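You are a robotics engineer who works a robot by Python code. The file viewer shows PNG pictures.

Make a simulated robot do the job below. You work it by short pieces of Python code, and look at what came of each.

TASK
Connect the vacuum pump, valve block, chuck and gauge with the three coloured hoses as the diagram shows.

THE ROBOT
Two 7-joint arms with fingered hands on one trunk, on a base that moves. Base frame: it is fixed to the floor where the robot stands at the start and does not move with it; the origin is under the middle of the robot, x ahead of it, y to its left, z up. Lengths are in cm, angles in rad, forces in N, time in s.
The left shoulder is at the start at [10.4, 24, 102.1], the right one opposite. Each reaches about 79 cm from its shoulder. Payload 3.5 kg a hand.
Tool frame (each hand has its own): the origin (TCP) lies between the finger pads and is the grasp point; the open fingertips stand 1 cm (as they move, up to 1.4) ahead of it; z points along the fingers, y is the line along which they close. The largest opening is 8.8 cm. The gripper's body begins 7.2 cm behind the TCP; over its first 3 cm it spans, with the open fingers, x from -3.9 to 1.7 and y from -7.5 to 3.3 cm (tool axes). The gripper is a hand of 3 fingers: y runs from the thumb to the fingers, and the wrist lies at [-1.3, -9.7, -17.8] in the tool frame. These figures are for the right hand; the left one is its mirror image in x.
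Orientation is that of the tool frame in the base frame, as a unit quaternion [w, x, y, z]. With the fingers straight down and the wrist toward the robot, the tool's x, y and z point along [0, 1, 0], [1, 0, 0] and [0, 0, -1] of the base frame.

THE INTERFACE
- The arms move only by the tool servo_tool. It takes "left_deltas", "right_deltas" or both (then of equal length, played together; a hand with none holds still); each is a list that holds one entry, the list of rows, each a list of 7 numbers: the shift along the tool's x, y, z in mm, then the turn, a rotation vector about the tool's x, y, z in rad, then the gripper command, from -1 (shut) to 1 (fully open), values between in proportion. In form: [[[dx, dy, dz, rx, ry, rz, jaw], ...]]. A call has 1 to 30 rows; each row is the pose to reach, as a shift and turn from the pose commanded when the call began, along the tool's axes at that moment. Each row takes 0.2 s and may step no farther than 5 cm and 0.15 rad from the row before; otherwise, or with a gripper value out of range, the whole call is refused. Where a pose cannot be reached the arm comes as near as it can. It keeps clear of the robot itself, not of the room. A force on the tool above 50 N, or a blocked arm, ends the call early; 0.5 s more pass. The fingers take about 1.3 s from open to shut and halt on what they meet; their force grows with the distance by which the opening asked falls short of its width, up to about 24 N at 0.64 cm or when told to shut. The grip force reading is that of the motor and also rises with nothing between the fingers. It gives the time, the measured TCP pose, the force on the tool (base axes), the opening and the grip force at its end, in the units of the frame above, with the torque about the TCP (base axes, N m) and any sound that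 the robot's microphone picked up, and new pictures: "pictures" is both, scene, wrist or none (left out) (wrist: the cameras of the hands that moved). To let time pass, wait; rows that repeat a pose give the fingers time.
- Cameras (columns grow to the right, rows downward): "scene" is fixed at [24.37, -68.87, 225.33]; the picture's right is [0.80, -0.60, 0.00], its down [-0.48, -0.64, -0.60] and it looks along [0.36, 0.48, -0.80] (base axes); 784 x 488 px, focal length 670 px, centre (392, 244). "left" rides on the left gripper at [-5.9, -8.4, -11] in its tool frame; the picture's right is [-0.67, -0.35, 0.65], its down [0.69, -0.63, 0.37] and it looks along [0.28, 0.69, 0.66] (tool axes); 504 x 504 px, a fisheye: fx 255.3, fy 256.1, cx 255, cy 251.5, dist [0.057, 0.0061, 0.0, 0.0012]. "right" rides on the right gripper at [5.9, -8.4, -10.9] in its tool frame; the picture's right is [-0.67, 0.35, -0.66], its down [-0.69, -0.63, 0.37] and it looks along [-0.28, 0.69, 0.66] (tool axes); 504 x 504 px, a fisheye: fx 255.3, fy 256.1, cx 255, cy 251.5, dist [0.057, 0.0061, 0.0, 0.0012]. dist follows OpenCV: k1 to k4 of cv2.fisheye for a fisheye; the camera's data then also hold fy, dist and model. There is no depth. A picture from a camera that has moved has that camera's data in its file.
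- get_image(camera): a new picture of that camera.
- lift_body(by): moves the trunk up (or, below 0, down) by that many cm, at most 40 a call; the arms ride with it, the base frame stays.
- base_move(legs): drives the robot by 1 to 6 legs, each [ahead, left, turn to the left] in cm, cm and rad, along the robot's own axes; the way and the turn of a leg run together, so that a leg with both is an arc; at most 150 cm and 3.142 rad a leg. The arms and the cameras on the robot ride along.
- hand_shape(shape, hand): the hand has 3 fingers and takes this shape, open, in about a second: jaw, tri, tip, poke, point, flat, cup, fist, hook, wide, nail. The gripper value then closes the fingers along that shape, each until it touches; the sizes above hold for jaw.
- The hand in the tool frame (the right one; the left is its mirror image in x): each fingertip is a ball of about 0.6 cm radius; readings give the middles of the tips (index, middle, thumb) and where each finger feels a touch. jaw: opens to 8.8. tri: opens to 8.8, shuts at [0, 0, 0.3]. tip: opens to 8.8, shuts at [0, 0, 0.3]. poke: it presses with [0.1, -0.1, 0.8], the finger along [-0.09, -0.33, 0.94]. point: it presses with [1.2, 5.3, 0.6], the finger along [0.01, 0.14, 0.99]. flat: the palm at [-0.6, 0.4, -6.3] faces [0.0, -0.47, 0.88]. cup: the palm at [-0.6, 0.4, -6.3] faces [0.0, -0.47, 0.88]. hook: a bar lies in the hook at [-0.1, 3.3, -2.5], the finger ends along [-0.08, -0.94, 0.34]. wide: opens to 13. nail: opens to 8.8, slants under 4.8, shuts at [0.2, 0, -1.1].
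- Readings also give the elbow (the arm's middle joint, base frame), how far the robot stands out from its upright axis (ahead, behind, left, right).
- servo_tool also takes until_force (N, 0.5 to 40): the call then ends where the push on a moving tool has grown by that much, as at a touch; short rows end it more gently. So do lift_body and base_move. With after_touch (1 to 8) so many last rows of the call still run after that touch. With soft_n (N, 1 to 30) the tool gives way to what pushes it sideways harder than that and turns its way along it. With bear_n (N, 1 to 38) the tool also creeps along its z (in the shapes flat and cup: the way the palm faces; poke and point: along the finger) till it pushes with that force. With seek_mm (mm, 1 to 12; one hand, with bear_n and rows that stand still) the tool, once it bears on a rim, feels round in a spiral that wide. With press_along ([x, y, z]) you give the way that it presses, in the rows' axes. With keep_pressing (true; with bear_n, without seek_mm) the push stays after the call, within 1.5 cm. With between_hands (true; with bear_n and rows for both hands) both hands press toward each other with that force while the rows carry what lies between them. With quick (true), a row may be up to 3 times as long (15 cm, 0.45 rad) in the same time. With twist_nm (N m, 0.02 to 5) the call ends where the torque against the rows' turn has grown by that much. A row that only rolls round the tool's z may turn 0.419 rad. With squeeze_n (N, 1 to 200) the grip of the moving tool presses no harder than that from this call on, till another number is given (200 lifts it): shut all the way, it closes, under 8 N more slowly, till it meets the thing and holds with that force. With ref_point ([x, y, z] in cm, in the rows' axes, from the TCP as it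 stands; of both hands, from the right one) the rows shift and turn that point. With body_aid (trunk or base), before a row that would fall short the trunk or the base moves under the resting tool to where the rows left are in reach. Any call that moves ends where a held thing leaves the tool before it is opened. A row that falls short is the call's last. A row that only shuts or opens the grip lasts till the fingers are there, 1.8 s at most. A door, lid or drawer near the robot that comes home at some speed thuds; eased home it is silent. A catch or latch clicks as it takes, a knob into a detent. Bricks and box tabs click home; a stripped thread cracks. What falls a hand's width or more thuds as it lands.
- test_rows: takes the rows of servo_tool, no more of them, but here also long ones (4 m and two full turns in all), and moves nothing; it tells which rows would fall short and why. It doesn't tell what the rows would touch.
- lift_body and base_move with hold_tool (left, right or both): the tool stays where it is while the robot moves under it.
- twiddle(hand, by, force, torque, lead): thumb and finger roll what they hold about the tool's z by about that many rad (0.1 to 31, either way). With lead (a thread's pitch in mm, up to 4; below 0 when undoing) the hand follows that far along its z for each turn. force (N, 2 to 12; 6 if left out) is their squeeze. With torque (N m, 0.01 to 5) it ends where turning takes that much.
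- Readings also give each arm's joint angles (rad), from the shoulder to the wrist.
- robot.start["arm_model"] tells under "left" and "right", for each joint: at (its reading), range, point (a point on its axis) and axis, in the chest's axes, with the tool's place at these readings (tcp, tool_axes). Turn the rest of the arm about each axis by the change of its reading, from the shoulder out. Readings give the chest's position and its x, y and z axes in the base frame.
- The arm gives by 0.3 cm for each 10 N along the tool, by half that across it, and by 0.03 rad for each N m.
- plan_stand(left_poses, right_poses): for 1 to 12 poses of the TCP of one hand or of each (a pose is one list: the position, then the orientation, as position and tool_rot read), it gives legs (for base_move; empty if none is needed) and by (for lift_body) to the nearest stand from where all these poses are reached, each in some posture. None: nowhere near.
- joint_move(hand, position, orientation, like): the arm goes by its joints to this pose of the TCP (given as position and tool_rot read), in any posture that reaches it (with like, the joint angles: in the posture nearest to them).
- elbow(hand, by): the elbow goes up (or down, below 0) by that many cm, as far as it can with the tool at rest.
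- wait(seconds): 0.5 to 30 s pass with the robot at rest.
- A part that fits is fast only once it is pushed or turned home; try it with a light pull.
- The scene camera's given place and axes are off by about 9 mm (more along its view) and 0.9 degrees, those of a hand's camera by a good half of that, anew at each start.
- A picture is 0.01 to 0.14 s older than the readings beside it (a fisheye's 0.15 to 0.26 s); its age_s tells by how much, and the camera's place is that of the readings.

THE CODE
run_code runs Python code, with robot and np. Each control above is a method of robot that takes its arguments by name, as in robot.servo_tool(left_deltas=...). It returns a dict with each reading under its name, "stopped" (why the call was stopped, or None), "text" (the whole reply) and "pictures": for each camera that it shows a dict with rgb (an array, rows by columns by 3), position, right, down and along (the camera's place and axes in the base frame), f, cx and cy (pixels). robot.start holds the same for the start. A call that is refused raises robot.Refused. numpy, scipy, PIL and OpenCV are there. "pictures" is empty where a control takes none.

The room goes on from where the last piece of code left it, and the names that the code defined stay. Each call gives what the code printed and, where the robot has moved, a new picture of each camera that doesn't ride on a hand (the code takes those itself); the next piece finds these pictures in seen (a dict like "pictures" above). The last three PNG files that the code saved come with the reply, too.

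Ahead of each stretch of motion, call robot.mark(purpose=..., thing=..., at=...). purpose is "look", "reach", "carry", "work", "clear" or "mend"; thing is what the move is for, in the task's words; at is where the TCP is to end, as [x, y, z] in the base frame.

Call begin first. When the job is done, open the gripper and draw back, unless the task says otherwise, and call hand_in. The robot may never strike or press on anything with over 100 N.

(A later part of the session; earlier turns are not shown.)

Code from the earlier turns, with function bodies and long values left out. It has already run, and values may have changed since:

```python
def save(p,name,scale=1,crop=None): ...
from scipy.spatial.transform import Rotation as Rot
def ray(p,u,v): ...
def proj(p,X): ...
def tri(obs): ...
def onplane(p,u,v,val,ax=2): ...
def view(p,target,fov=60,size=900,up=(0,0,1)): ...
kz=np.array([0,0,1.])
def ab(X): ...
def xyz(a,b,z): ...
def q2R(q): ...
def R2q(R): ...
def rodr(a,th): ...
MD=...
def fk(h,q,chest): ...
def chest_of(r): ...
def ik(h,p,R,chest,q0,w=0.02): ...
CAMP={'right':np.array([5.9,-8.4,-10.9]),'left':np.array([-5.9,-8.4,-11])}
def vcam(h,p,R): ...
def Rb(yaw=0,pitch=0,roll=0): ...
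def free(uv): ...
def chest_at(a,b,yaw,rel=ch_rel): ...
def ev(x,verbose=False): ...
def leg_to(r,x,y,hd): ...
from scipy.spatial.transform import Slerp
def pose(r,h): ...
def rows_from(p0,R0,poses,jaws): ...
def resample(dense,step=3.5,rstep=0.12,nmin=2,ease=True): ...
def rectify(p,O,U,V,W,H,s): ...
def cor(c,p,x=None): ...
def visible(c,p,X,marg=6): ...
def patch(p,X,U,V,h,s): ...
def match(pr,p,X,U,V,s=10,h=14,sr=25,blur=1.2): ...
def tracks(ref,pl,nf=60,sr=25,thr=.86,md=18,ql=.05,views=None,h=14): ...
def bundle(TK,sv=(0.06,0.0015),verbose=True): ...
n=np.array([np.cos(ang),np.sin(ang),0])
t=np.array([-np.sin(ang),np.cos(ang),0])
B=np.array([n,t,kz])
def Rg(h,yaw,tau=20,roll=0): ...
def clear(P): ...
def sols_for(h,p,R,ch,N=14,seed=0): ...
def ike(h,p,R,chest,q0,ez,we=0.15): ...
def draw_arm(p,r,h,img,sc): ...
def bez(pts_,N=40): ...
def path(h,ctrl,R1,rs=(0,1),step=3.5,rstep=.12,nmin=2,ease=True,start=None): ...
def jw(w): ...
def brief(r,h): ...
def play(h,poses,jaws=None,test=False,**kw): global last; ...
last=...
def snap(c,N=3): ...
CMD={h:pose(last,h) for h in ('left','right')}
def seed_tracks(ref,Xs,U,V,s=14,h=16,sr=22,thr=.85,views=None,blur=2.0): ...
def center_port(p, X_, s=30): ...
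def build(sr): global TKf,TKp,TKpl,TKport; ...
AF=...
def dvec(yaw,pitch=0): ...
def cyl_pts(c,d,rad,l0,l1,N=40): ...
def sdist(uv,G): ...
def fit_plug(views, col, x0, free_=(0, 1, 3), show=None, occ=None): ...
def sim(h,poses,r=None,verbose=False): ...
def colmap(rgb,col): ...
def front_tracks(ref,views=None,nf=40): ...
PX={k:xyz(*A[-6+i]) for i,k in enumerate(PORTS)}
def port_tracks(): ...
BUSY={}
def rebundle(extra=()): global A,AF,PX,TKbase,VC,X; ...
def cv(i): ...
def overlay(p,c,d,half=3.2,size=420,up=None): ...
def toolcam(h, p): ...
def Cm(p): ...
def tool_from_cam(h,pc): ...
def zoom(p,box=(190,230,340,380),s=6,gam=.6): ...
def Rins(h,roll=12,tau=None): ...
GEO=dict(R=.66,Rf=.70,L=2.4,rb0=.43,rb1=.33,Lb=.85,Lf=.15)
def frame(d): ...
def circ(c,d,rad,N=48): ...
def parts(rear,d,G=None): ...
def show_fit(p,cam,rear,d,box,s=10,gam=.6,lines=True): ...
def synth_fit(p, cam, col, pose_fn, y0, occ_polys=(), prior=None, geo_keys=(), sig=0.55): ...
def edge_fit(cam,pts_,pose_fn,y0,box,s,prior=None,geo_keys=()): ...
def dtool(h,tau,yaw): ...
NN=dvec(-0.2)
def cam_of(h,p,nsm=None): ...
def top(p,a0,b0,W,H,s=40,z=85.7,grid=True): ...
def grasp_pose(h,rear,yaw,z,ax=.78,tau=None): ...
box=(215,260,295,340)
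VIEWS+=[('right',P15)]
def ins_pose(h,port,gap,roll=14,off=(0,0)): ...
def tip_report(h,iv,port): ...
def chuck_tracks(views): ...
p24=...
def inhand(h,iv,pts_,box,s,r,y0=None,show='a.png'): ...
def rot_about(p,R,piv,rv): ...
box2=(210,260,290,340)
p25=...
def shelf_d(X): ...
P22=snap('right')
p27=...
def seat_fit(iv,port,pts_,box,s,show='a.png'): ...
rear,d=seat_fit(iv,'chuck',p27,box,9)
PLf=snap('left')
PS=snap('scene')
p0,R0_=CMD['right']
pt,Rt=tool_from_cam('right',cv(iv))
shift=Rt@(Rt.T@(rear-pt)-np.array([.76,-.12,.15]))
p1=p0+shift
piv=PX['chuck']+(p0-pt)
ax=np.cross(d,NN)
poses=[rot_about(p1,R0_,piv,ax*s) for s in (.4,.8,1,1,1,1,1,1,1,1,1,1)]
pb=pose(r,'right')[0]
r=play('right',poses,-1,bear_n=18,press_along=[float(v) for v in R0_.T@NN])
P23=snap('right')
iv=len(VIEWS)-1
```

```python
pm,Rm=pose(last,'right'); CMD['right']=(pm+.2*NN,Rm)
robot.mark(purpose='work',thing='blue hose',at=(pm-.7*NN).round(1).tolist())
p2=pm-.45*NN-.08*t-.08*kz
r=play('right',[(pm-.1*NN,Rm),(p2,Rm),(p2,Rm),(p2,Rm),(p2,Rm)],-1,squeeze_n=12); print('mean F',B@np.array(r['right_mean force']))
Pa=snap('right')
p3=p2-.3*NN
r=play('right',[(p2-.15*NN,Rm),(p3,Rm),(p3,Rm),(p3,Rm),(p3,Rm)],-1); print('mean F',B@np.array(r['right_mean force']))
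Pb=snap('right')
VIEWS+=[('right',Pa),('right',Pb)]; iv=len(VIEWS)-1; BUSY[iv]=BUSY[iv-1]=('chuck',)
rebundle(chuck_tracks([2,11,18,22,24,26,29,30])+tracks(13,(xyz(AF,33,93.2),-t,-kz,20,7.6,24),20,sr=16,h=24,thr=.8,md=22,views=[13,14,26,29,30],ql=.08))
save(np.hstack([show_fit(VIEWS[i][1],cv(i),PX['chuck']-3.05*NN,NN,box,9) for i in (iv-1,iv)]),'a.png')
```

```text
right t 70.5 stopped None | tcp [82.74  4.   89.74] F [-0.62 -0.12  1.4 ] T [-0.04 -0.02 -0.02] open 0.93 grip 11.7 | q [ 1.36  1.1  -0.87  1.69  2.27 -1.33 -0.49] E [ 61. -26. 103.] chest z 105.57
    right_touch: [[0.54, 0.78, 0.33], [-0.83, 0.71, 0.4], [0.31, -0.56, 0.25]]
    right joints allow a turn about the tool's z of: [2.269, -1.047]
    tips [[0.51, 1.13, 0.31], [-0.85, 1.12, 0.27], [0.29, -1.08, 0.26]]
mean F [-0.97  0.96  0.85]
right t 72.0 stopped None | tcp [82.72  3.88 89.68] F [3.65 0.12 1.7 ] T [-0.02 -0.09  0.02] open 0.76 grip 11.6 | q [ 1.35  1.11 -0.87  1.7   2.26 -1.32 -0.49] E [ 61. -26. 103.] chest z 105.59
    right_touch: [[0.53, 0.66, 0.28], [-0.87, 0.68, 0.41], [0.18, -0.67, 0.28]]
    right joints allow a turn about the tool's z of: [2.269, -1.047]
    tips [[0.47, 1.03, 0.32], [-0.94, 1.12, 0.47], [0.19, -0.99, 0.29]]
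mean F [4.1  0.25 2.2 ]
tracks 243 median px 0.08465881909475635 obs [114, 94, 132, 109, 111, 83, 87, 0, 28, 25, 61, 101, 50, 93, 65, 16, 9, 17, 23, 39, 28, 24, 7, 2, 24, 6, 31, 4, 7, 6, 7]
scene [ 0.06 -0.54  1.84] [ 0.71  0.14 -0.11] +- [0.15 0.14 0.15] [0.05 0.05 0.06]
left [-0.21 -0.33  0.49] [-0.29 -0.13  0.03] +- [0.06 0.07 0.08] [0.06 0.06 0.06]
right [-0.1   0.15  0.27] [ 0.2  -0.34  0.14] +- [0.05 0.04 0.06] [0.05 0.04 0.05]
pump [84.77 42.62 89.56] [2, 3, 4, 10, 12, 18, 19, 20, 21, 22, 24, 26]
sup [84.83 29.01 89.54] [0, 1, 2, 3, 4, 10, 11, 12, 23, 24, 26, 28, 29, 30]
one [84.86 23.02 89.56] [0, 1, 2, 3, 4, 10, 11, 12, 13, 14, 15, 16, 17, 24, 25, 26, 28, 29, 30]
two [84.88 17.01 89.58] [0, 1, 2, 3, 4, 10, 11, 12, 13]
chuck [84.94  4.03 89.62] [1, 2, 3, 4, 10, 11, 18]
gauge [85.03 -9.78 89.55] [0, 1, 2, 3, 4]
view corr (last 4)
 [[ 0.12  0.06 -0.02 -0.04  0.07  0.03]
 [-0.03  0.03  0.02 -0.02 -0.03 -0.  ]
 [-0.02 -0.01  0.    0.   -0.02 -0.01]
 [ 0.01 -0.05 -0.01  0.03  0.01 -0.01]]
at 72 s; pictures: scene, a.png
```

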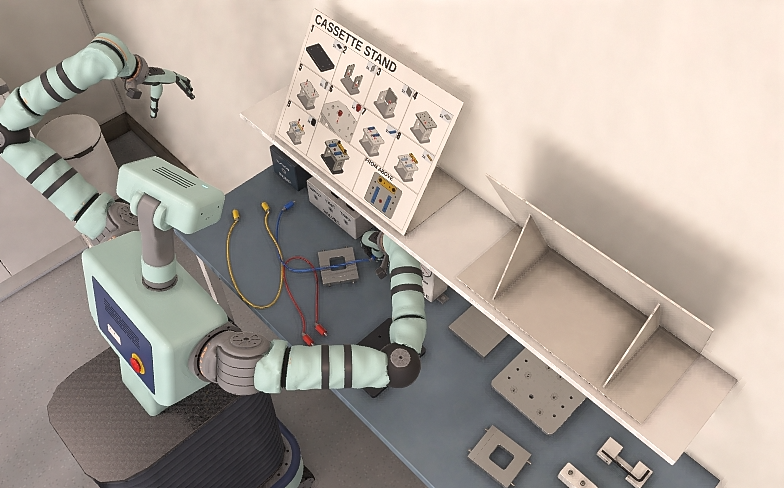

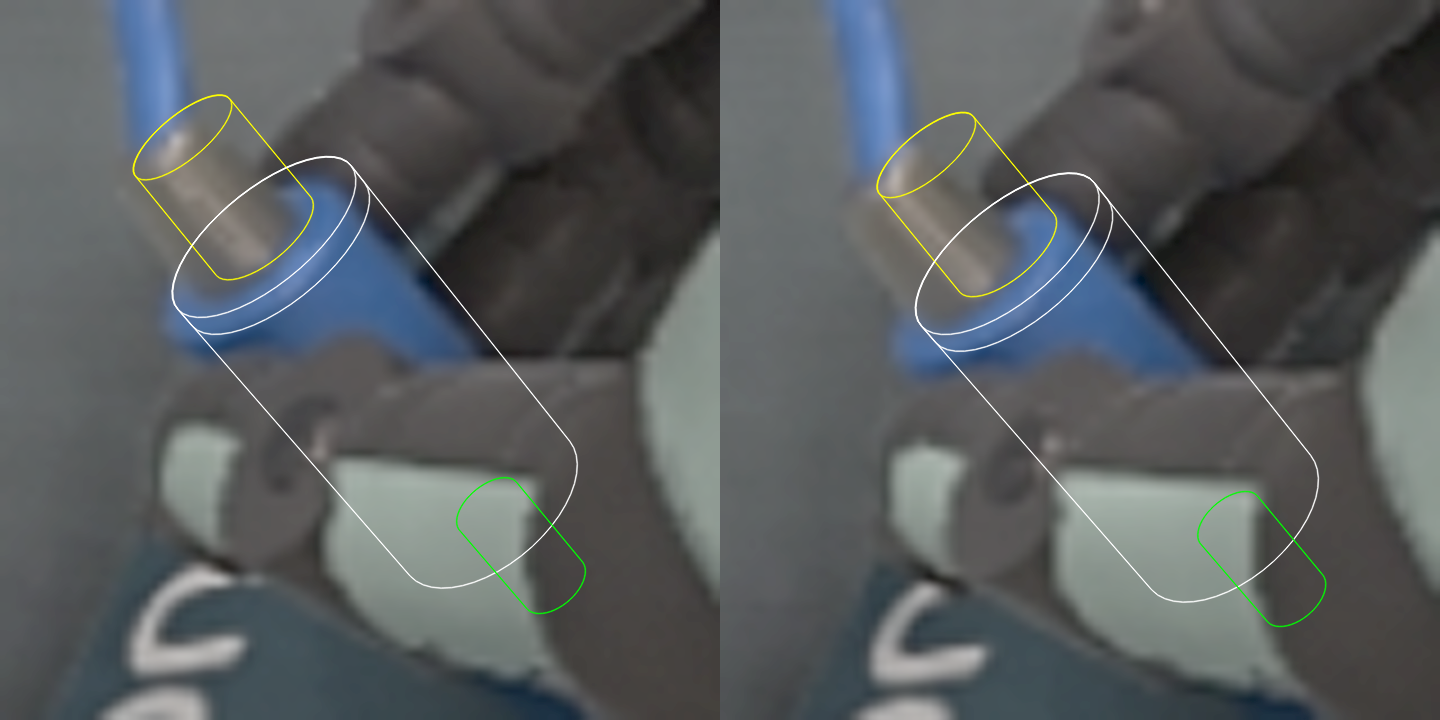

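```python
save(np.hstack([zoom(VIEWS[i][1],box,9) for i in (29,30)]),'a.png')
p28={'sl':[(365,205),(405,268),(443,320)],'fl':[(315,155),(338,163),(160,270),(168,300)],'ring':[(310,225),(262,272),(205,297)],'barb':[(138,160),(175,235),(205,258),(255,238),(295,190),(262,140),(232,100)]}
def seat_fit2(iv,port,pts_,box,s,T):
    pc=cv(iv); h=VIEWS[iv][0]; pt,Rt=tool_from_cam(h,pc); fn=lambda y:(PX[port]-y[0]*dvec(y[1],y[2]),dvec(y[1],y[2])); T=np.array(T); ym=(T[2][1]+(T[0][1]+T[1][1])/2)/2
    y=edge_fit(pc,pts_,fn,[2.9,0,0],box,s,prior=lambda y:[((Rt.T@(fn(y)[0]+.9*fn(y)[1]-pt))[1]-ym)/.04])
    rear,d=fn(y); print('gap %.2f'%(y[0]-GEO['L']),'rear',ab(rear),'tcp',ab(pt)); return rear,d
re_,d_=seat_fit2(28,'chuck',p28,box,9,[[0.08,0.78,0.22],[-0.88,0.72,0.4],[0.53,-0.51,0.24]])
seat_fit2(24,'chuck',p24,box,9,[[0.54,0.56,0.4],[-0.82,0.41,0.42],[0.1,-0.83,0.33]])
seat_fit2(25,'chuck',p25,box2,9,[[0.6,0.48,0.44],[-0.96,0.37,0.67],[0.08,-0.81,0.47]])
# an unplugged plug seen from the side
save(np.hstack([overlay(cv(18),xyz(80.42,19.38,85.7),dvec(-20),2.8,600),view(cv(18),xyz(80.42,19.38,85.7),16,600,up=dvec(-20))['rgb']*2]),'b.png')
```

```text
rms 1.5 y [ 2.88 -7.4   0.82] +- [0.02 0.66 0.6 ]
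gap 0.28 rear [82.08  4.4  89.58] tcp [83.08  4.25 89.8 ]
rms 1.4 y [ 3.   -5.28 -0.7 ] +- [0.03 0.75 0.53]
gap 0.40 rear [81.95  4.3  89.66] tcp [82.87  4.22 90.15]
rms 1.42 y [ 2.86 -3.36  4.22] +- [0.02 0.72 0.54]
gap 0.26 rear [82.09  4.2  89.41] tcp [83.15  4.2  90.21]
at 72 s; pictures: a.png, b.png
```

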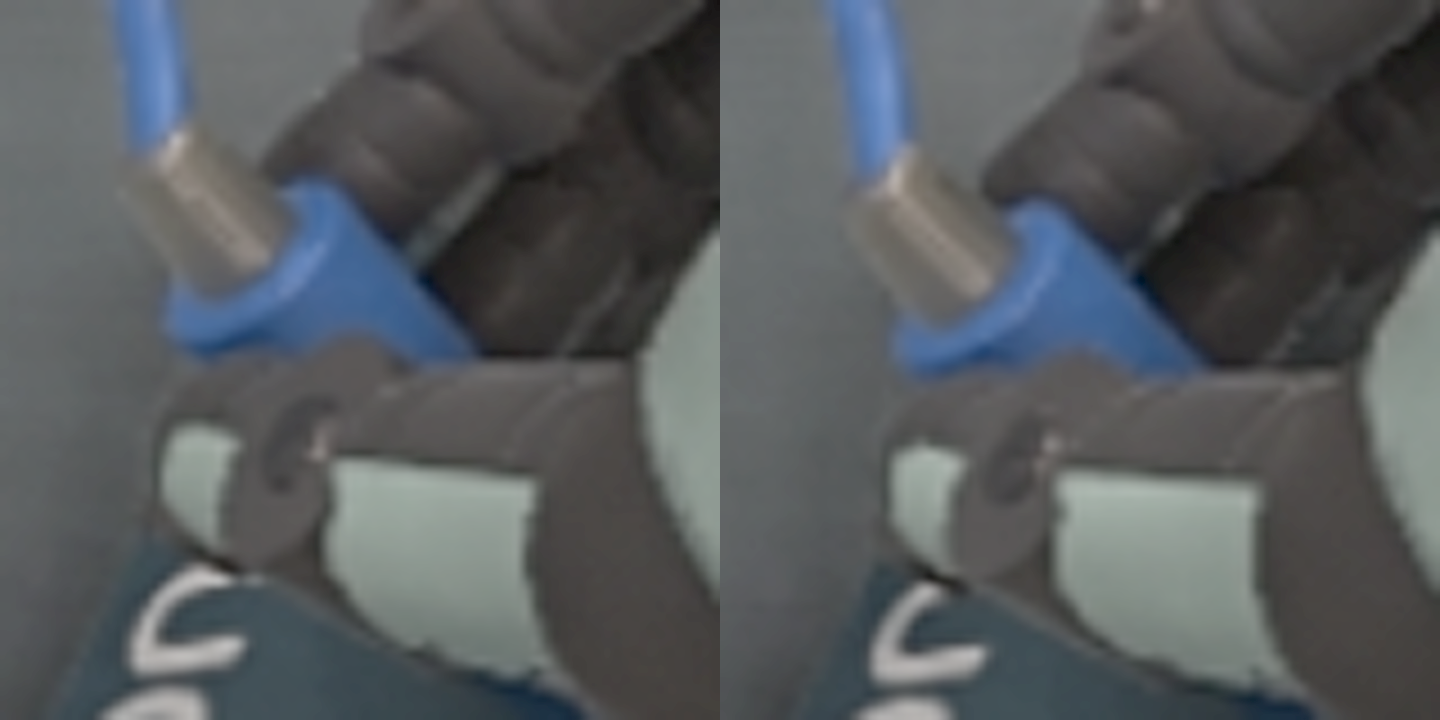

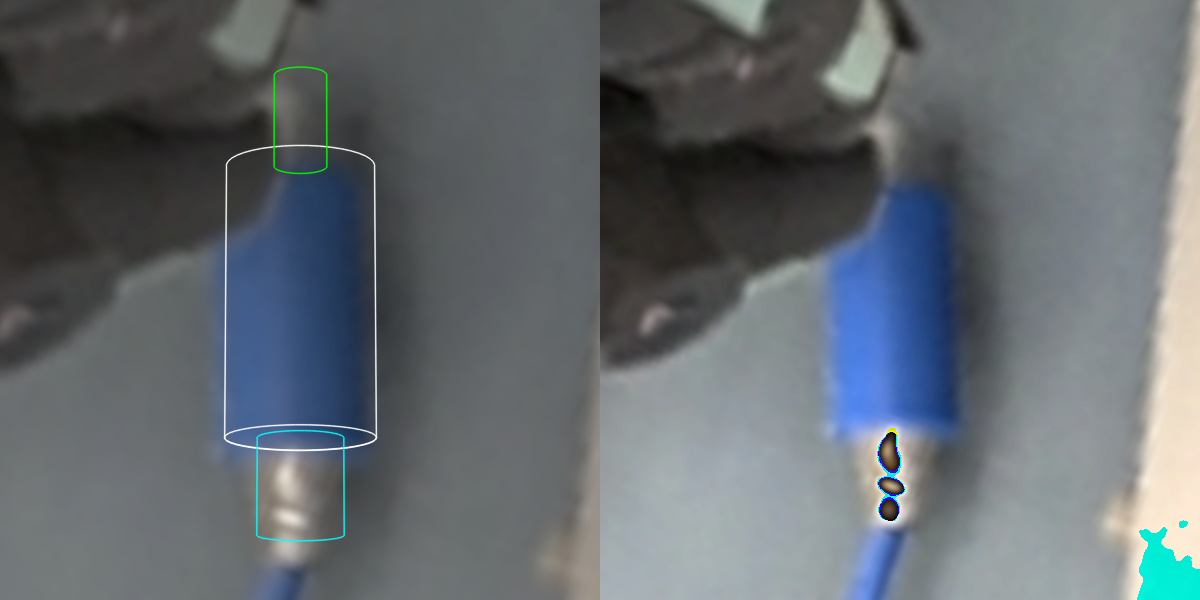

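```python
GEO.update(Lb=1.0,rb0=.45,rb1=.30)
p29={'sl':[(365,220),(420,285),(475,347)],'fl':[(305,178),(328,187),(165,315),(175,340)],'ring':[(310,250),(265,305),(205,337)],'barb':[(135,200),(175,268),(208,295),(252,278),(285,228),(255,185),(215,148)]}
p30={'sl':[(370,245),(425,305),(480,362)],'fl':[(312,200),(335,210),(172,345),(182,368)],'ring':[(318,272),(272,328),(210,362)],'barb':[(135,222),(180,295),(215,322),(262,300),(292,250),(262,207),(218,168)]}
seat_fit2(29,'chuck',p29,box,9,[[0.54,0.78,0.33],[-0.83,0.71,0.4],[0.31,-0.56,0.25]])
seat_fit2(30,'chuck',p30,box,9,[[0.53,0.66,0.28],[-0.87,0.68,0.41],[0.18,-0.67,0.28]])
seat_fit2(28,'chuck',p28,box,9,[[0.08,0.78,0.22],[-0.88,0.72,0.4],[0.53,-0.51,0.24]])
r_=seat_fit(27,'chuck',p27,box,9,show=None)
```

```text
rms 2.0 y [ 2.92 -1.31  5.64] +- [0.02 0.65 0.68]
gap 0.32 rear [82.04  4.09 89.33] tcp [82.85  3.96 89.73]
rms 1.86 y [2.97 0.51 6.79] +- [0.03 0.67 0.72]
gap 0.37 rear [81.99  4.   89.27] tcp [82.68  3.95 89.67]
rms 1.94 y [ 2.89 -7.61  1.14] +- [0.02 0.66 0.6 ]
gap 0.29 rear [82.08  4.41 89.56] tcp [83.08  4.25 89.8 ]
rms 1.83 y [3.08 0.   3.65] +- [0.03 0.67 0.71]
gap 0.48 rear [81.86  4.03 89.43]
in tool [ 1.15 -0.25  0.21] [-0.99 -0.03  0.14]
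at 72 s; pictures: none, as the robot has not moved
```

```python
iv=len(VIEWS)-1; pt,Rt=tool_from_cam('right',cv(iv)); print('cmd',ab(CMD['right'][0]),'true',ab(pt),'axis in tool',Rt.T@NN)
# commanded pose is 0.06 behind the true one under the 4 N pull
err=np.zeros(3); CMD['right']=(pt-.10*n-.0*t-.03*kz,Rt)
dfree=dvec(-.2,4.5); rear=PX['chuck']-2.92*dfree
Rn=Rg('right',-0.2,15.5,4)
p1=rear-Rn@np.array([.92,-.08,.12]); print(ab(p1),'plug dir in tool',Rn.T@dfree)
p0,R0_=CMD['right']; sl=Slerp([0,1],Rot.from_matrix([R0_,Rn]))
robot.mark(purpose='mend',thing='blue hose',at=p1.round(1).tolist())
poses=[(p0+.1*n,R0_),(p0+.1*n,R0_),((p0+p1)/2,sl(.5).as_matrix()),(p1,Rn),(p1,Rn),(p1,Rn),(p1,Rn)]
r=play('right',poses,[jw(2.2)]*5+[-1,-1],squeeze_n=16)
ax=np.cross(dfree,NN); poses=[rot_about(p1,Rn,PX['chuck'],ax*s) for s in (.5,1,1,1)]
r=play('right',poses,-1); print('mean F',B@np.array(r['right_mean force']))
def look_seat(h,port,gap=.3):
    P=snap(h); VIEWS.append((h,P)); iv=len(VIEWS)-1; BUSY[iv]=tuple(PLUGGED)+(port,)
    ex=tracks(13,(xyz(AF,33,93.2),-t,-kz,20,7.6,24),20,sr=16,h=24,thr=.8,md=22,views=[13,14,26,iv],ql=.08) if port=='chuck' else []
    with contextlib.redirect_stdout(io.StringIO()): rebundle(chuck_tracks([2,11,18,22,24,26,iv])+ex)
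    print('true tcp',ab(tool_from_cam(h,cv(iv))[0]))
    return iv,np.hstack([zoom(P,box,9),show_fit(P,cv(iv),PX[port]-(2.6+gap)*NN,NN,box,9)])
import contextlib, io
PLUGGED=[]
iv,im=look_seat('right','chuck'); save(im,'a.png')
```

```text
cmd [82.24  4.16 89.79] true [82.68  3.95 89.67] axis in tool [-0.99 -0.03  0.14]
[82.88  4.09 89.76] plug dir in tool [-0.98  0.01  0.19]
right t 74.4 stopped None | tcp [82.7   4.09 89.79] F [-0.41 -0.05 -0.3 ] T [ 0.02 -0.01  0.01] open 0.8 grip 16.3 | q [ 1.31  1.15 -0.84  1.81  2.09 -1.19 -0.46] E [ 60. -28. 102.] chest z 105.48
    right_touch: [[0.38, 0.7, 0.33], [-0.83, 0.56, 0.35], [0.03, -0.71, 0.3]]
    right joints allow a turn about the tool's z of: [2.094, -3.84]
    tips [[0.42, 0.98, 0.3], [-0.9, 1.0, 0.38], [-0.11, -1.1, 0.27]]
right t 75.4 stopped None | tcp [82.76  4.1  89.89] F [ 3.08 -1.12 -0.1 ] T [0.   0.02 0.  ] open 0.69 grip 16.3 | q [ 1.34  1.13 -0.86  1.75  2.18 -1.26 -0.44] E [ 60. -27. 103.] chest z 105.5
    right_touch: [[0.74, 0.59, 0.38], [-0.9, 0.6, 0.43], [-0.08, -0.8, 0.22]]
    right joints allow a turn about the tool's z of: [2.269, -1.396]
    tips [[0.71, 0.87, 0.36], [-0.9, 1.0, 0.38], [0.03, -1.11, 0.26]]
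mean F [ 2.15 -0.85  0.39]
true tcp [82.78  4.01 89.92]
at 75 s; pictures: scene, a.png
```

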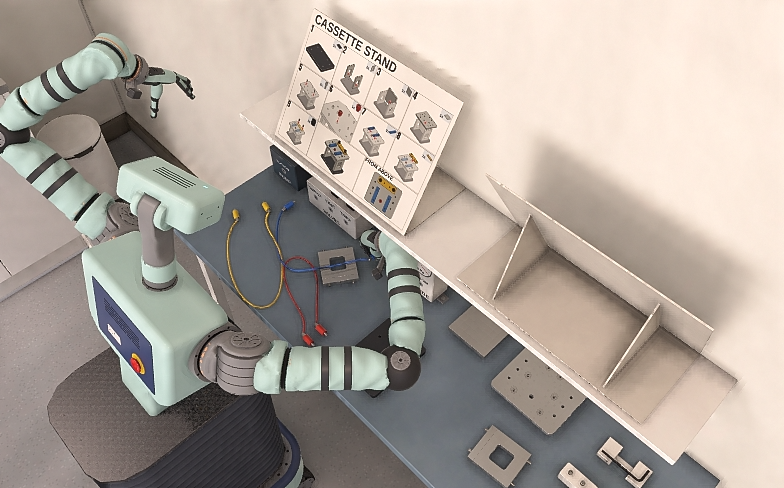

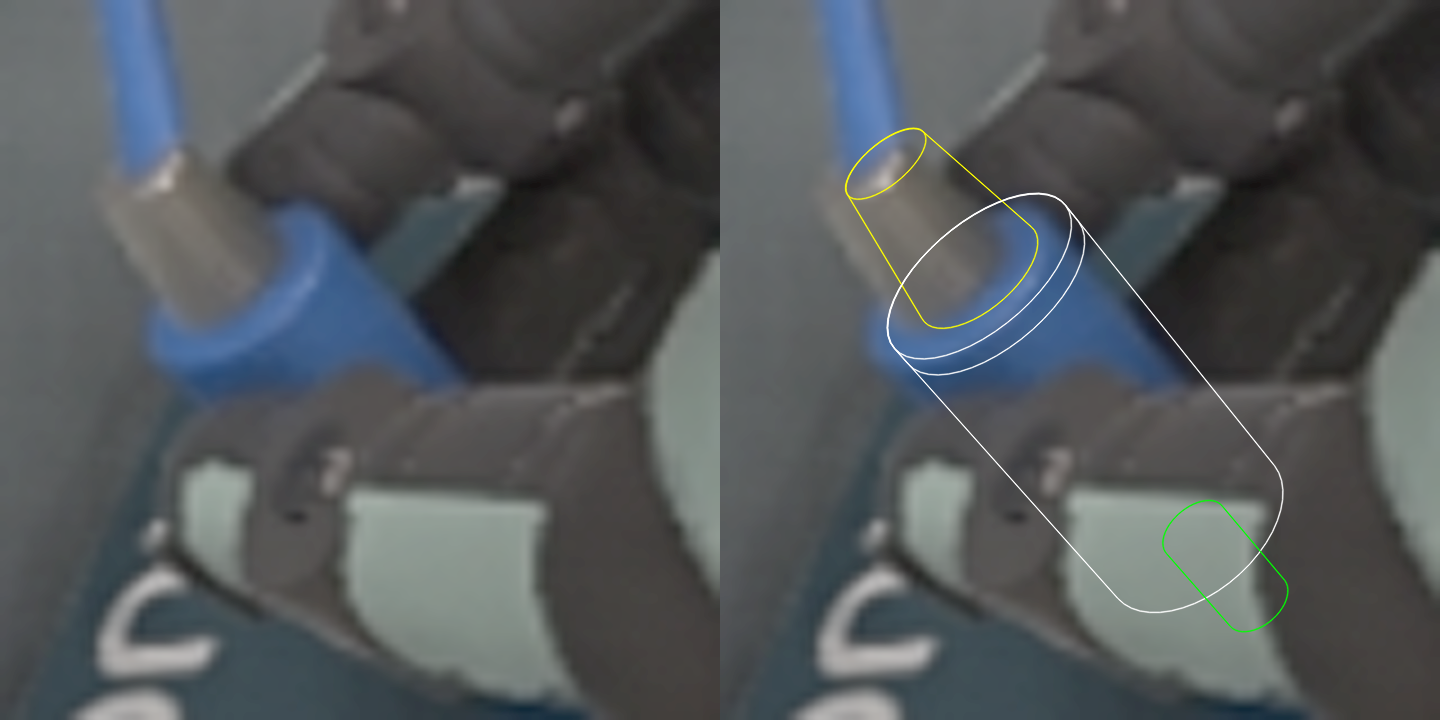

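```python
p0,R0_=CMD['right']; dirp=NN-.2*t-.05*kz
robot.mark(purpose='work',thing='blue hose',at=(p0+.4*NN).round(1).tolist())
ss=[.15,.3,.45,.6,.7,.8,.9]
r=play('right',[(p0+s*dirp,R0_) for s in ss+[ss[-1]]*3],-1); print('mean F',B@np.array(r['right_mean force']))
iv,im=look_seat('right','chuck'); save(im,'a.png')
```

```text
right t 77.7 stopped None | tcp [83.36  4.16 90.03] F [-7.71  1.94  1.5 ] T [ 0.04 -0.01  0.04] open 0.7 grip 15.5 | q [ 1.35  1.1  -0.86  1.71  2.2  -1.28 -0.47] E [ 61. -26. 103.] chest z 105.53
    right_touch: [[0.36, 0.73, 0.45], [-0.85, 0.62, 0.41], [0.3, -0.68, 0.31]]
    right joints allow a turn about the tool's z of: [2.269, -1.396]
    heard: snap
    tips [[0.26, 1.02, 0.41], [-0.94, 0.85, 0.21], [0.28, -1.11, 0.32]]
mean F [-9.    1.26  2.16]
true tcp [83.48  4.15 89.97]
at 78 s; pictures: scene, a.png
```

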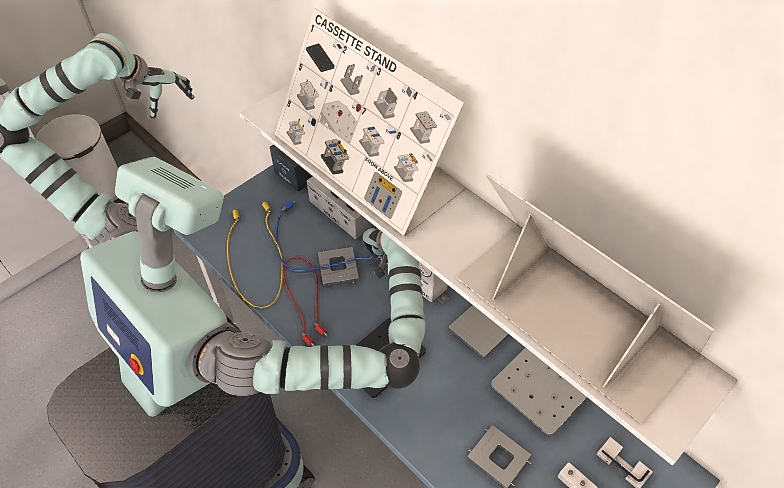

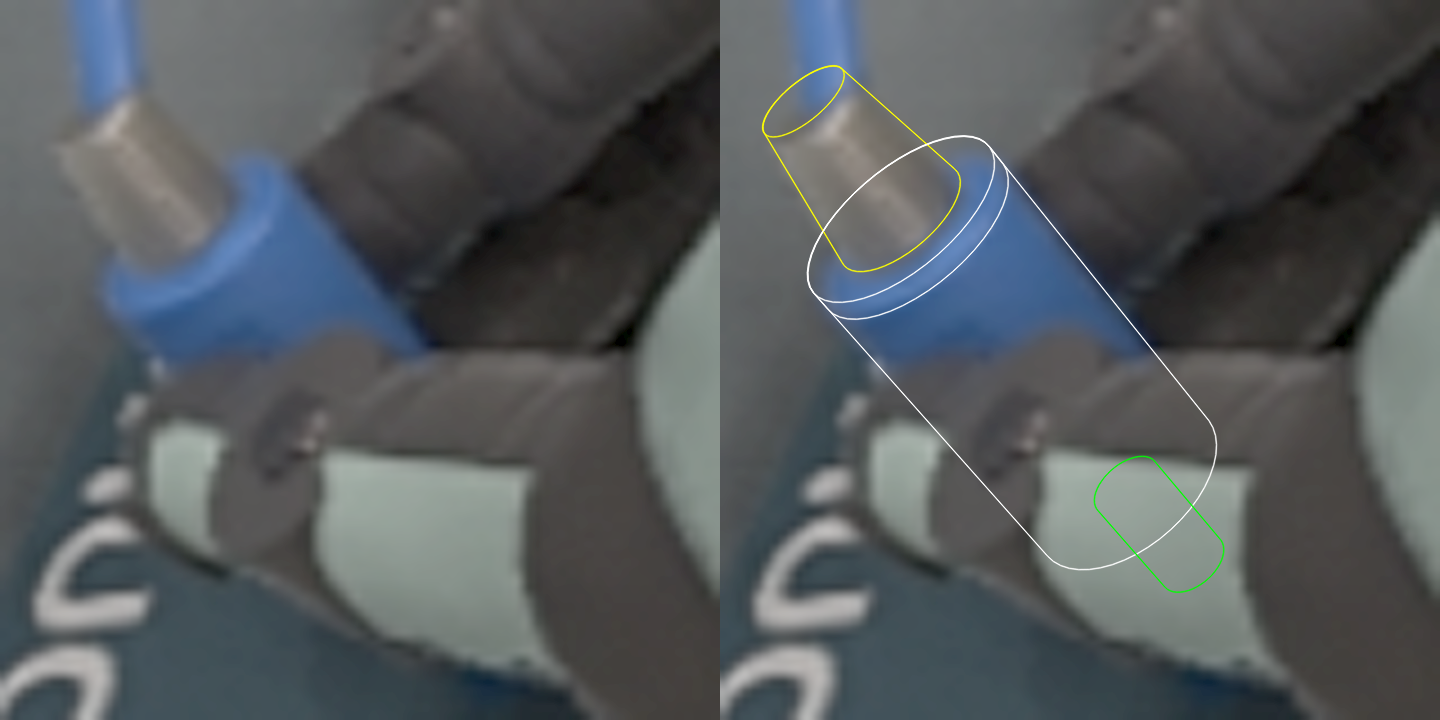

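```python
PLUGGED=['chuck']
BOXES={'valves':(84.85,13.4,32.4,93.4),'knobs':(86.3,15.5,24.5,96.7),'chuck':(84.9,-.4,8.4,93.8),'disc':(85.4,0,8,96.6),'gauge':(85.0,-13.8,-5.8,101.2),'pump':(84.75,37.1,48.2,95.1),'motor':(86,37.5,48,101.6)}
def box_d(X,bx):
    a,b,z=ab(X); return np.linalg.norm([max(bx[0]-a,0),max(bx[1]-b,b-bx[2],0),max(z-bx[3],0)])
def hand_spheres(h):
    s=1 if h=='right' else -1; P6=np.array([-1.3,-6.4,-13.4]); u=np.array([0,.6,.8])
    L_=[(P6+k*u,3.3) for k in (-2,-.5,1,2.5)]+[((-1.3,-9.7,-17.8),6),((-.2,1.3,-6.8),2.2),((-.3,-1.5,-8),2.4),((-1.1,3,-4),.85),((-1.0,2.4,-1.8),.75),((-.9,1.3,.3),.6),((0,-3,-3),1.2),((5.9,-8.4,-10.9),2.6)]
    return [(np.array(c,float)*[s,1,1],r_) for c,r_ in L_]
def sim(h,poses,r=None,verbose=False):
    r=r or last; c=chest_of(r); q=np.array(r[h+'_joint angles']); off=np.array(r[h+'_position'])-fk(h,q,c)[0]; mc=99; me=0; mz=999; mm=9; mb=(99,); HS=hand_spheres(h); mch=99; mo=99
    o='left' if h=='right' else 'right'; po,Ro=pose(r,o); Po=fk(o,np.array(r[o+'_joint angles']),c)[2]
    OS=[(po+Ro@cc,r_) for cc,r_ in hand_spheres(o)]+[(po,5)]+[(Po[3]+(Po[5]-Po[3])*s,4.5) for s in (0,.25,.5,.75)]
    for k,(p,R) in enumerate(poses):
        q,e=ik(h,p-off,R,c,q); P=fk(h,q,c)[2]+off; cl=min(clear(P),shelf_d(p+R@CAMP[h])-3); mc=min(mc,cl); me=max(me,e); mz=min(mz,P[3][2]); mm=min(mm,np.minimum(q-MD[h]['rng'][:,0],MD[h]['rng'][:,1]-q).min())
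        bb=min((round(box_d(p+R@cc,bx)-r_,2),nm,i,k) for i,(cc,r_) in enumerate(HS) for nm,bx in BOXES.items()); mb=min(mb,bb)
        MS=[(p+R@cc,r_) for cc,r_ in HS]+[(P[3]+(P[5]-P[3])*s,4.5) for s in (0,.25,.5,.75)]
        mo=min(mo,min(np.linalg.norm(a-b)-ra-rb for a,ra in MS for b,rb in OS))
        if verbose: print(ab(p).round(1),'W',ab(P[5]).round(),'E',ab(P[3]).round(),q,'clr %.1f'%cl,bb)
    print('sim: rows',len(poses),'shelf %.1f'%mc,'box',mb,'other arm %.1f'%mo,'ik %.2f'%me,'elbow zmin %.0f'%mz,'jmargin %.2f'%mm,'end E',ab(P[3]).round(),'W',ab(P[5]).round(),'q',q)
    rr=dict(r); rr[h+'_joint angles']=q; rr[h+'_position']=poses[-1][0]; return rr
PLf=snap('left'); PS=snap('scene')
vs=[cor('left',PLf),cor('scene',PS),cv(iv)]
save(np.hstack([top(p,86,48,24,22,26) for p in vs[:2]]),'a.png')
x=fit_plug(vs,'blue',(79.5,33,85.7,25),(0,1,3),show='b.png'); print(x)
```

```text
[79.53 34.5  85.7   0.89  0.    0.7   2.6 ]
at 78 s; pictures: a.png, b.png
```

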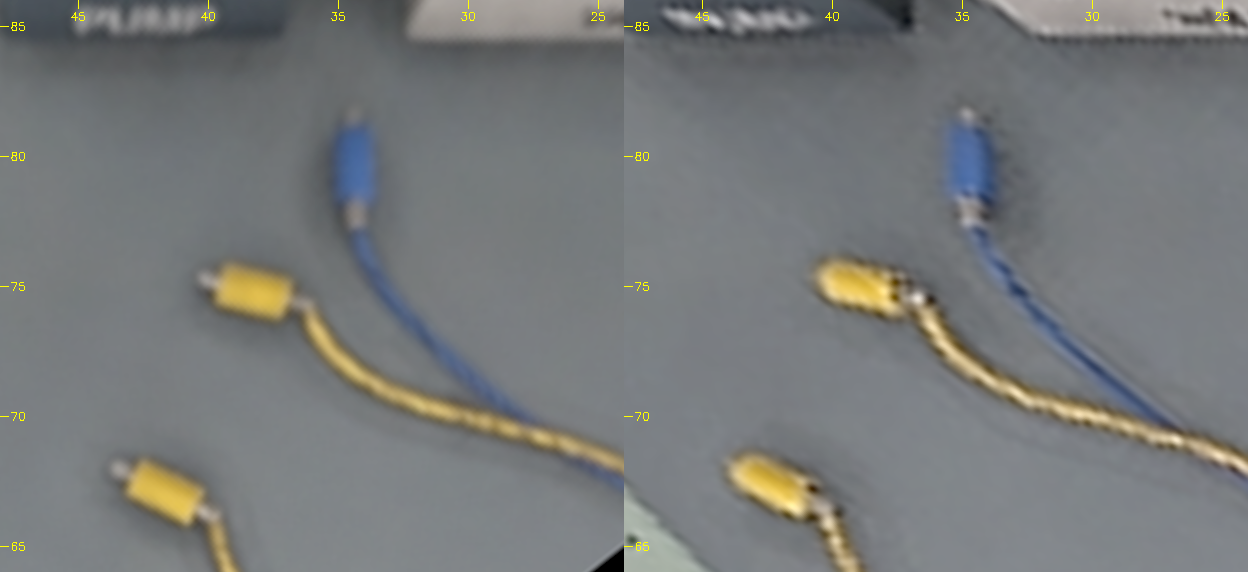

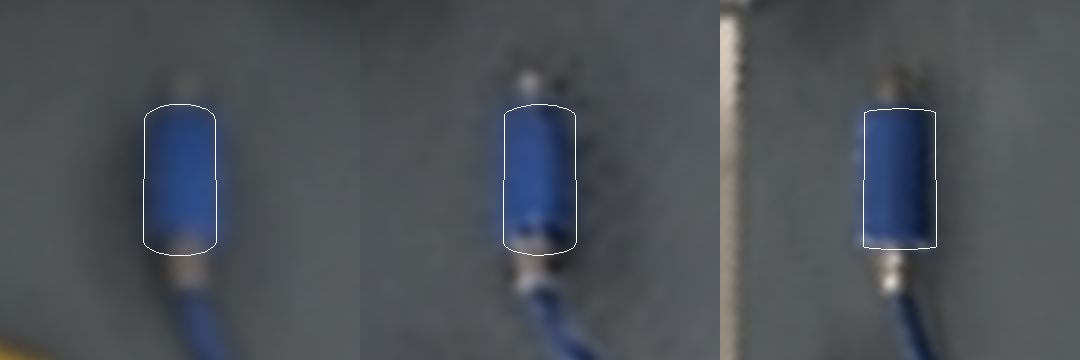

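```python
from scipy.interpolate import PchipInterpolator
def through(keys,step=2.5,rstep=.11,ease=True):
    Pp=np.array([k[0] for k in keys]); s=np.r_[0,np.cumsum([max(np.linalg.norm(b[0]-a[0]),12*Rot.from_matrix(a[1].T@b[1]).magnitude(),1e-3) for a,b in zip(keys[:-1],keys[1:])])]
    f=PchipInterpolator(s,Pp@B.T); sl=Slerp(s,Rot.from_matrix([k[1] for k in keys])); u=np.linspace(0,s[-1],120); u[-1]=s[-1]
    return resample([(B.T@f(x),sl(x).as_matrix()) for x in u],step,rstep,2,ease)
p0,R0_=CMD['right']; prel=p0-.4*NN+.05*t
rear=xyz(78.25,34.52,85.7); yaw=1; g,Rk=grasp_pose('right',rear,yaw,86.15,ax=.85)
pre=[(prel,R0_),(prel,R0_),(prel+.8*kz-.7*n,Rg('right',0,12,6))]
poses=pre+through([pre[-1],(xyz(80.6,4.6,92),Rg('right',0,12,14)),(xyz(78.5,12,92.3),Rg('right',0,12,18)),(xyz(78.3,27,90.5),Rg('right',1,9,12)),(g+3*kz-.1*n-.3*t,Rg('right',1,7,3)),(g+1.2*kz,Rk)],step=2.6)
rr=sim('right',poses,verbose=True)
tr=play('right',poses,[-1]+[jw(2.8)]*(len(poses)-1),test=True)
```

```text
[83.4  4.  89.9] W [ 81.  -7. 107.] E [ 61. -26. 102.] [ 1.35  1.11 -0.86  1.71  2.19 -1.27 -0.47] clr 2.1 (np.float64(-0.05), 'chuck', 9, 0)
[83.4  4.  89.9] W [ 81.  -7. 107.] E [ 61. -26. 102.] [ 1.35  1.11 -0.86  1.71  2.19 -1.27 -0.47] clr 2.1 (np.float64(-0.05), 'chuck', 9, 1)
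[82.7  4.  90.7] W [ 80.  -8. 107.] E [ 60. -27. 102.] [ 1.32  1.14 -0.83  1.75  2.2  -1.24 -0.48] clr 1.7 (np.float64(0.66), 'chuck', 9, 2)
[81.6  4.1 91.4] W [ 79.  -8. 107.] E [ 59. -28. 102.] [ 1.28  1.17 -0.79  1.8   2.23 -1.19 -0.5 ] clr 1.7 (np.float64(1.71), 'chuck', 9, 3)
[80.1  5.2 92.1] W [ 78.  -9. 107.] E [ 58. -29. 101.] [ 1.21  1.19 -0.74  1.87  2.24 -1.11 -0.52] clr 2.2 (np.float64(3.17), 'gauge', 4, 4)
[79.2  7.6 92.2] W [ 77.  -7. 107.] E [ 59. -28. 101.] [ 1.23  1.16 -0.76  1.91  2.17 -1.05 -0.46] clr 2.4 (np.float64(3.83), 'gauge', 4, 5)
[78.7 10.1 92.3] W [ 76.  -4. 106.] E [ 60. -27. 101.] [ 1.25  1.11 -0.78  1.94  2.09 -1.01 -0.39] clr 2.6 (np.float64(4.25), 'gauge', 4, 6)
[78.5 12.7 92.3] W [ 76.  -2. 106.] E [ 61. -26. 100.] [ 1.29  1.05 -0.82  1.94  2.02 -0.99 -0.33] clr 2.7 (np.float64(4.83), 'valves', 9, 7)
[78.4 15.2 92.2] W [ 76.   1. 106.] E [ 63. -24. 101.] [ 1.35  0.98 -0.87  1.91  1.96 -0.99 -0.25] clr 2.6 (np.float64(4.89), 'valves', 9, 8)
[78.4 17.8 91.9] W [ 76.   4. 106.] E [ 64. -22. 101.] [ 1.4   0.91 -0.91  1.88  1.91 -1.   -0.18] clr 2.6 (np.float64(4.95), 'valves', 9, 9)
[78.3 20.4 91.5] W [ 77.   7. 106.] E [ 65. -19. 101.] [ 1.45  0.84 -0.95  1.84  1.86 -1.01 -0.13] clr 2.7 (np.float64(4.99), 'valves', 9, 10)
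[78.3 22.9 91.1] W [ 77.   9. 106.] E [ 66. -17. 101.] [ 1.49  0.76 -0.99  1.79  1.83 -1.02 -0.09] clr 2.8 (np.float64(5.01), 'valves', 9, 11)
[78.3 25.5 90.7] W [ 77.  12. 106.] E [ 67. -14. 101.] [ 1.53  0.68 -1.02  1.73  1.8  -1.03 -0.05] clr 3.0 (np.float64(5.03), 'valves', 9, 12)
[78.3 28.1 90.4] W [ 77.  15. 106.] E [ 68. -12. 102.] [ 1.58  0.6  -1.06  1.65  1.79 -1.05 -0.02] clr 2.9 (np.float64(5.01), 'valves', 9, 13)
[78.5 30.6 90.1] W [ 77.  18. 106.] E [ 68.  -9. 102.] [ 1.64  0.51 -1.09  1.55  1.8  -1.08 -0.  ] clr 2.6 (np.float64(4.82), 'valves', 9, 14)
[78.8 33.2 89.7] W [ 78.  22. 107.] E [ 69.  -5. 103.] [ 1.7   0.41 -1.12  1.42  1.82 -1.12 -0.  ] clr 2.4 (np.float64(4.72), 'pump', 7, 15)
[79.1 34.4 88.4] W [ 78.  24. 106.] E [ 69.  -3. 103.] [ 1.73  0.33 -1.15  1.32  1.85 -1.17 -0.01] clr 3.0 (np.float64(4.22), 'pump', 8, 16)
[79.1 34.5 87.4] W [ 78.  25. 105.] E [ 68.  -2. 103.] [ 1.73  0.31 -1.16  1.29  1.84 -1.18 -0.01] clr 3.8 (np.float64(4.17), 'pump', 8, 17)
sim: rows 18 shelf 1.7 box (np.float64(-0.05), 'chuck', 9, 0) other arm 22.9 ik 0.00 elbow zmin 100 jmargin 0.58 end E [ 68.  -2. 103.] W [ 78.  25. 105.] q [ 1.73  0.31 -1.16  1.29  1.84 -1.18 -0.01]
18 every row is in reach
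right fingertips at the last pose, as now bent (base frame): [[73.2, 45.7, 87.0], [74.3, 45.8, 87.3], [73.5, 43.6, 87.1]]
at 78 s; pictures: scene
```

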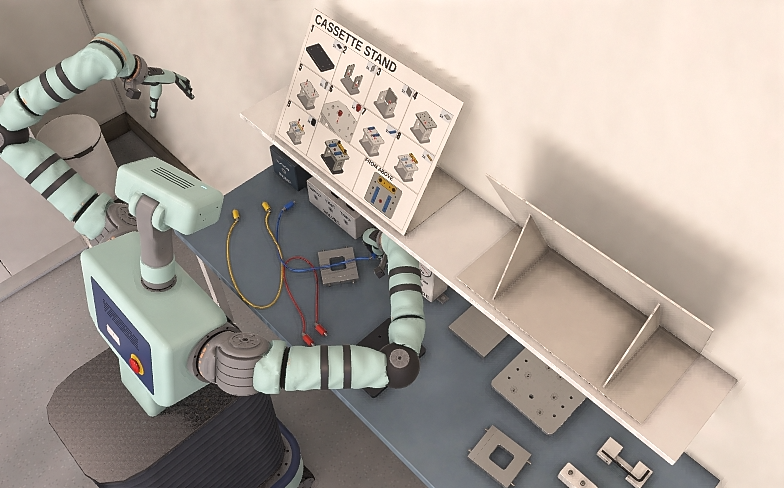

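```python
k1=(xyz(80.6,4.6,92),Rg('right',0,12,14))
p_clear=pre+through([pre[-1],k1],step=1.6,ease=False)
robot.mark(purpose='clear',thing='blue hose',at=k1[0].round(1).tolist())
r=play('right',p_clear,[-1]+[jw(2.8)]*(len(p_clear)-1))
Pc=snap('right'); 
poses=through([k1,(xyz(78.5,12,92.3),Rg('right',0,12,18)),(xyz(78.3,27,90.5),Rg('right',1,9,12)),(g+3*kz-.1*n-.3*t,Rg('right',1,7,3)),(g+1.2*kz,Rk)],step=2.8)
robot.mark(purpose='reach',thing='blue hose',at=g.round(1).tolist())
r=play('right',poses,jw(2.8))
def add_view(h,extra_views=(2,11,13,14,17)):
    P=snap(h); VIEWS.append((h,P)); iv=len(VIEWS)-1; BUSY[iv]=tuple(PLUGGED)
    try: ex=front_tracks(iv,views=list(extra_views)+[iv],nf=25)
    except Exception as e: ex=[]
    with contextlib.redirect_stdout(io.StringIO()): rebundle(ex)
    pt,Rt=tool_from_cam(h,cv(iv)); print('view',iv,'tracks',len(ex),'true tcp',ab(pt),'true-cmd',B@(pt-CMD[h][0]),'rot',np.degrees(B@Rot.from_matrix(Rt@CMD[h][1].T).as_rotvec()))
    return iv,P
iv,P=add_view('right'); boxp=(200,260,290,350)
save(np.hstack([zoom(P,boxp,8),show_fit(P,cv(iv),rear,dvec(yaw),boxp,8)]),'a.png'); save(P,'r.png',2)
PS=snap('scene'); PLf=snap('left')
save(np.hstack([overlay(cor(c,p),PX['chuck']-1.4*NN,NN,4,500,up=kz) for c,p in (('scene',PS),('left',PLf),('right',Pc))]),'b.png')
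```

```text
right t 80.1 stopped None | tcp [80.44  4.75 91.81] F [-0.22  0.63  0.  ] T [-0.02  0.01  0.03] open 2.92 grip 0.0 | q [ 1.21  1.19 -0.74  1.85  2.25 -1.12 -0.53] E [ 58. -29. 102.] chest z 105.5
    right joints allow a turn about the tool's z of: [2.269, -1.396]
    tips [[0.5, 2.0, 0.35], [-0.84, 1.97, 0.37], [-0.04, -2.08, 0.27]]
right t 83.1 stopped None | tcp [78.76 34.82 87.38] F [-0.64  0.49  0.4 ] T [ 0.02 -0.    0.  ] open 2.92 grip 0.1 | q [ 1.74  0.32 -1.17  1.31  1.84 -1.17  0.01] E [ 68.  -2. 104.] chest z 105.36
    right joints allow a turn about the tool's z of: [1.92, -0.873]
    tips [[0.5, 2.0, 0.35], [-0.84, 1.97, 0.37], [-0.04, -2.08, 0.27]]
view 33 tracks 1 true tcp [78.92 34.84 87.39] true-cmd [-0.18  0.3   0.04] rot [-0.02  0.27  0.06]
at 83 s; pictures: scene, a.png, r.png, b.png
```

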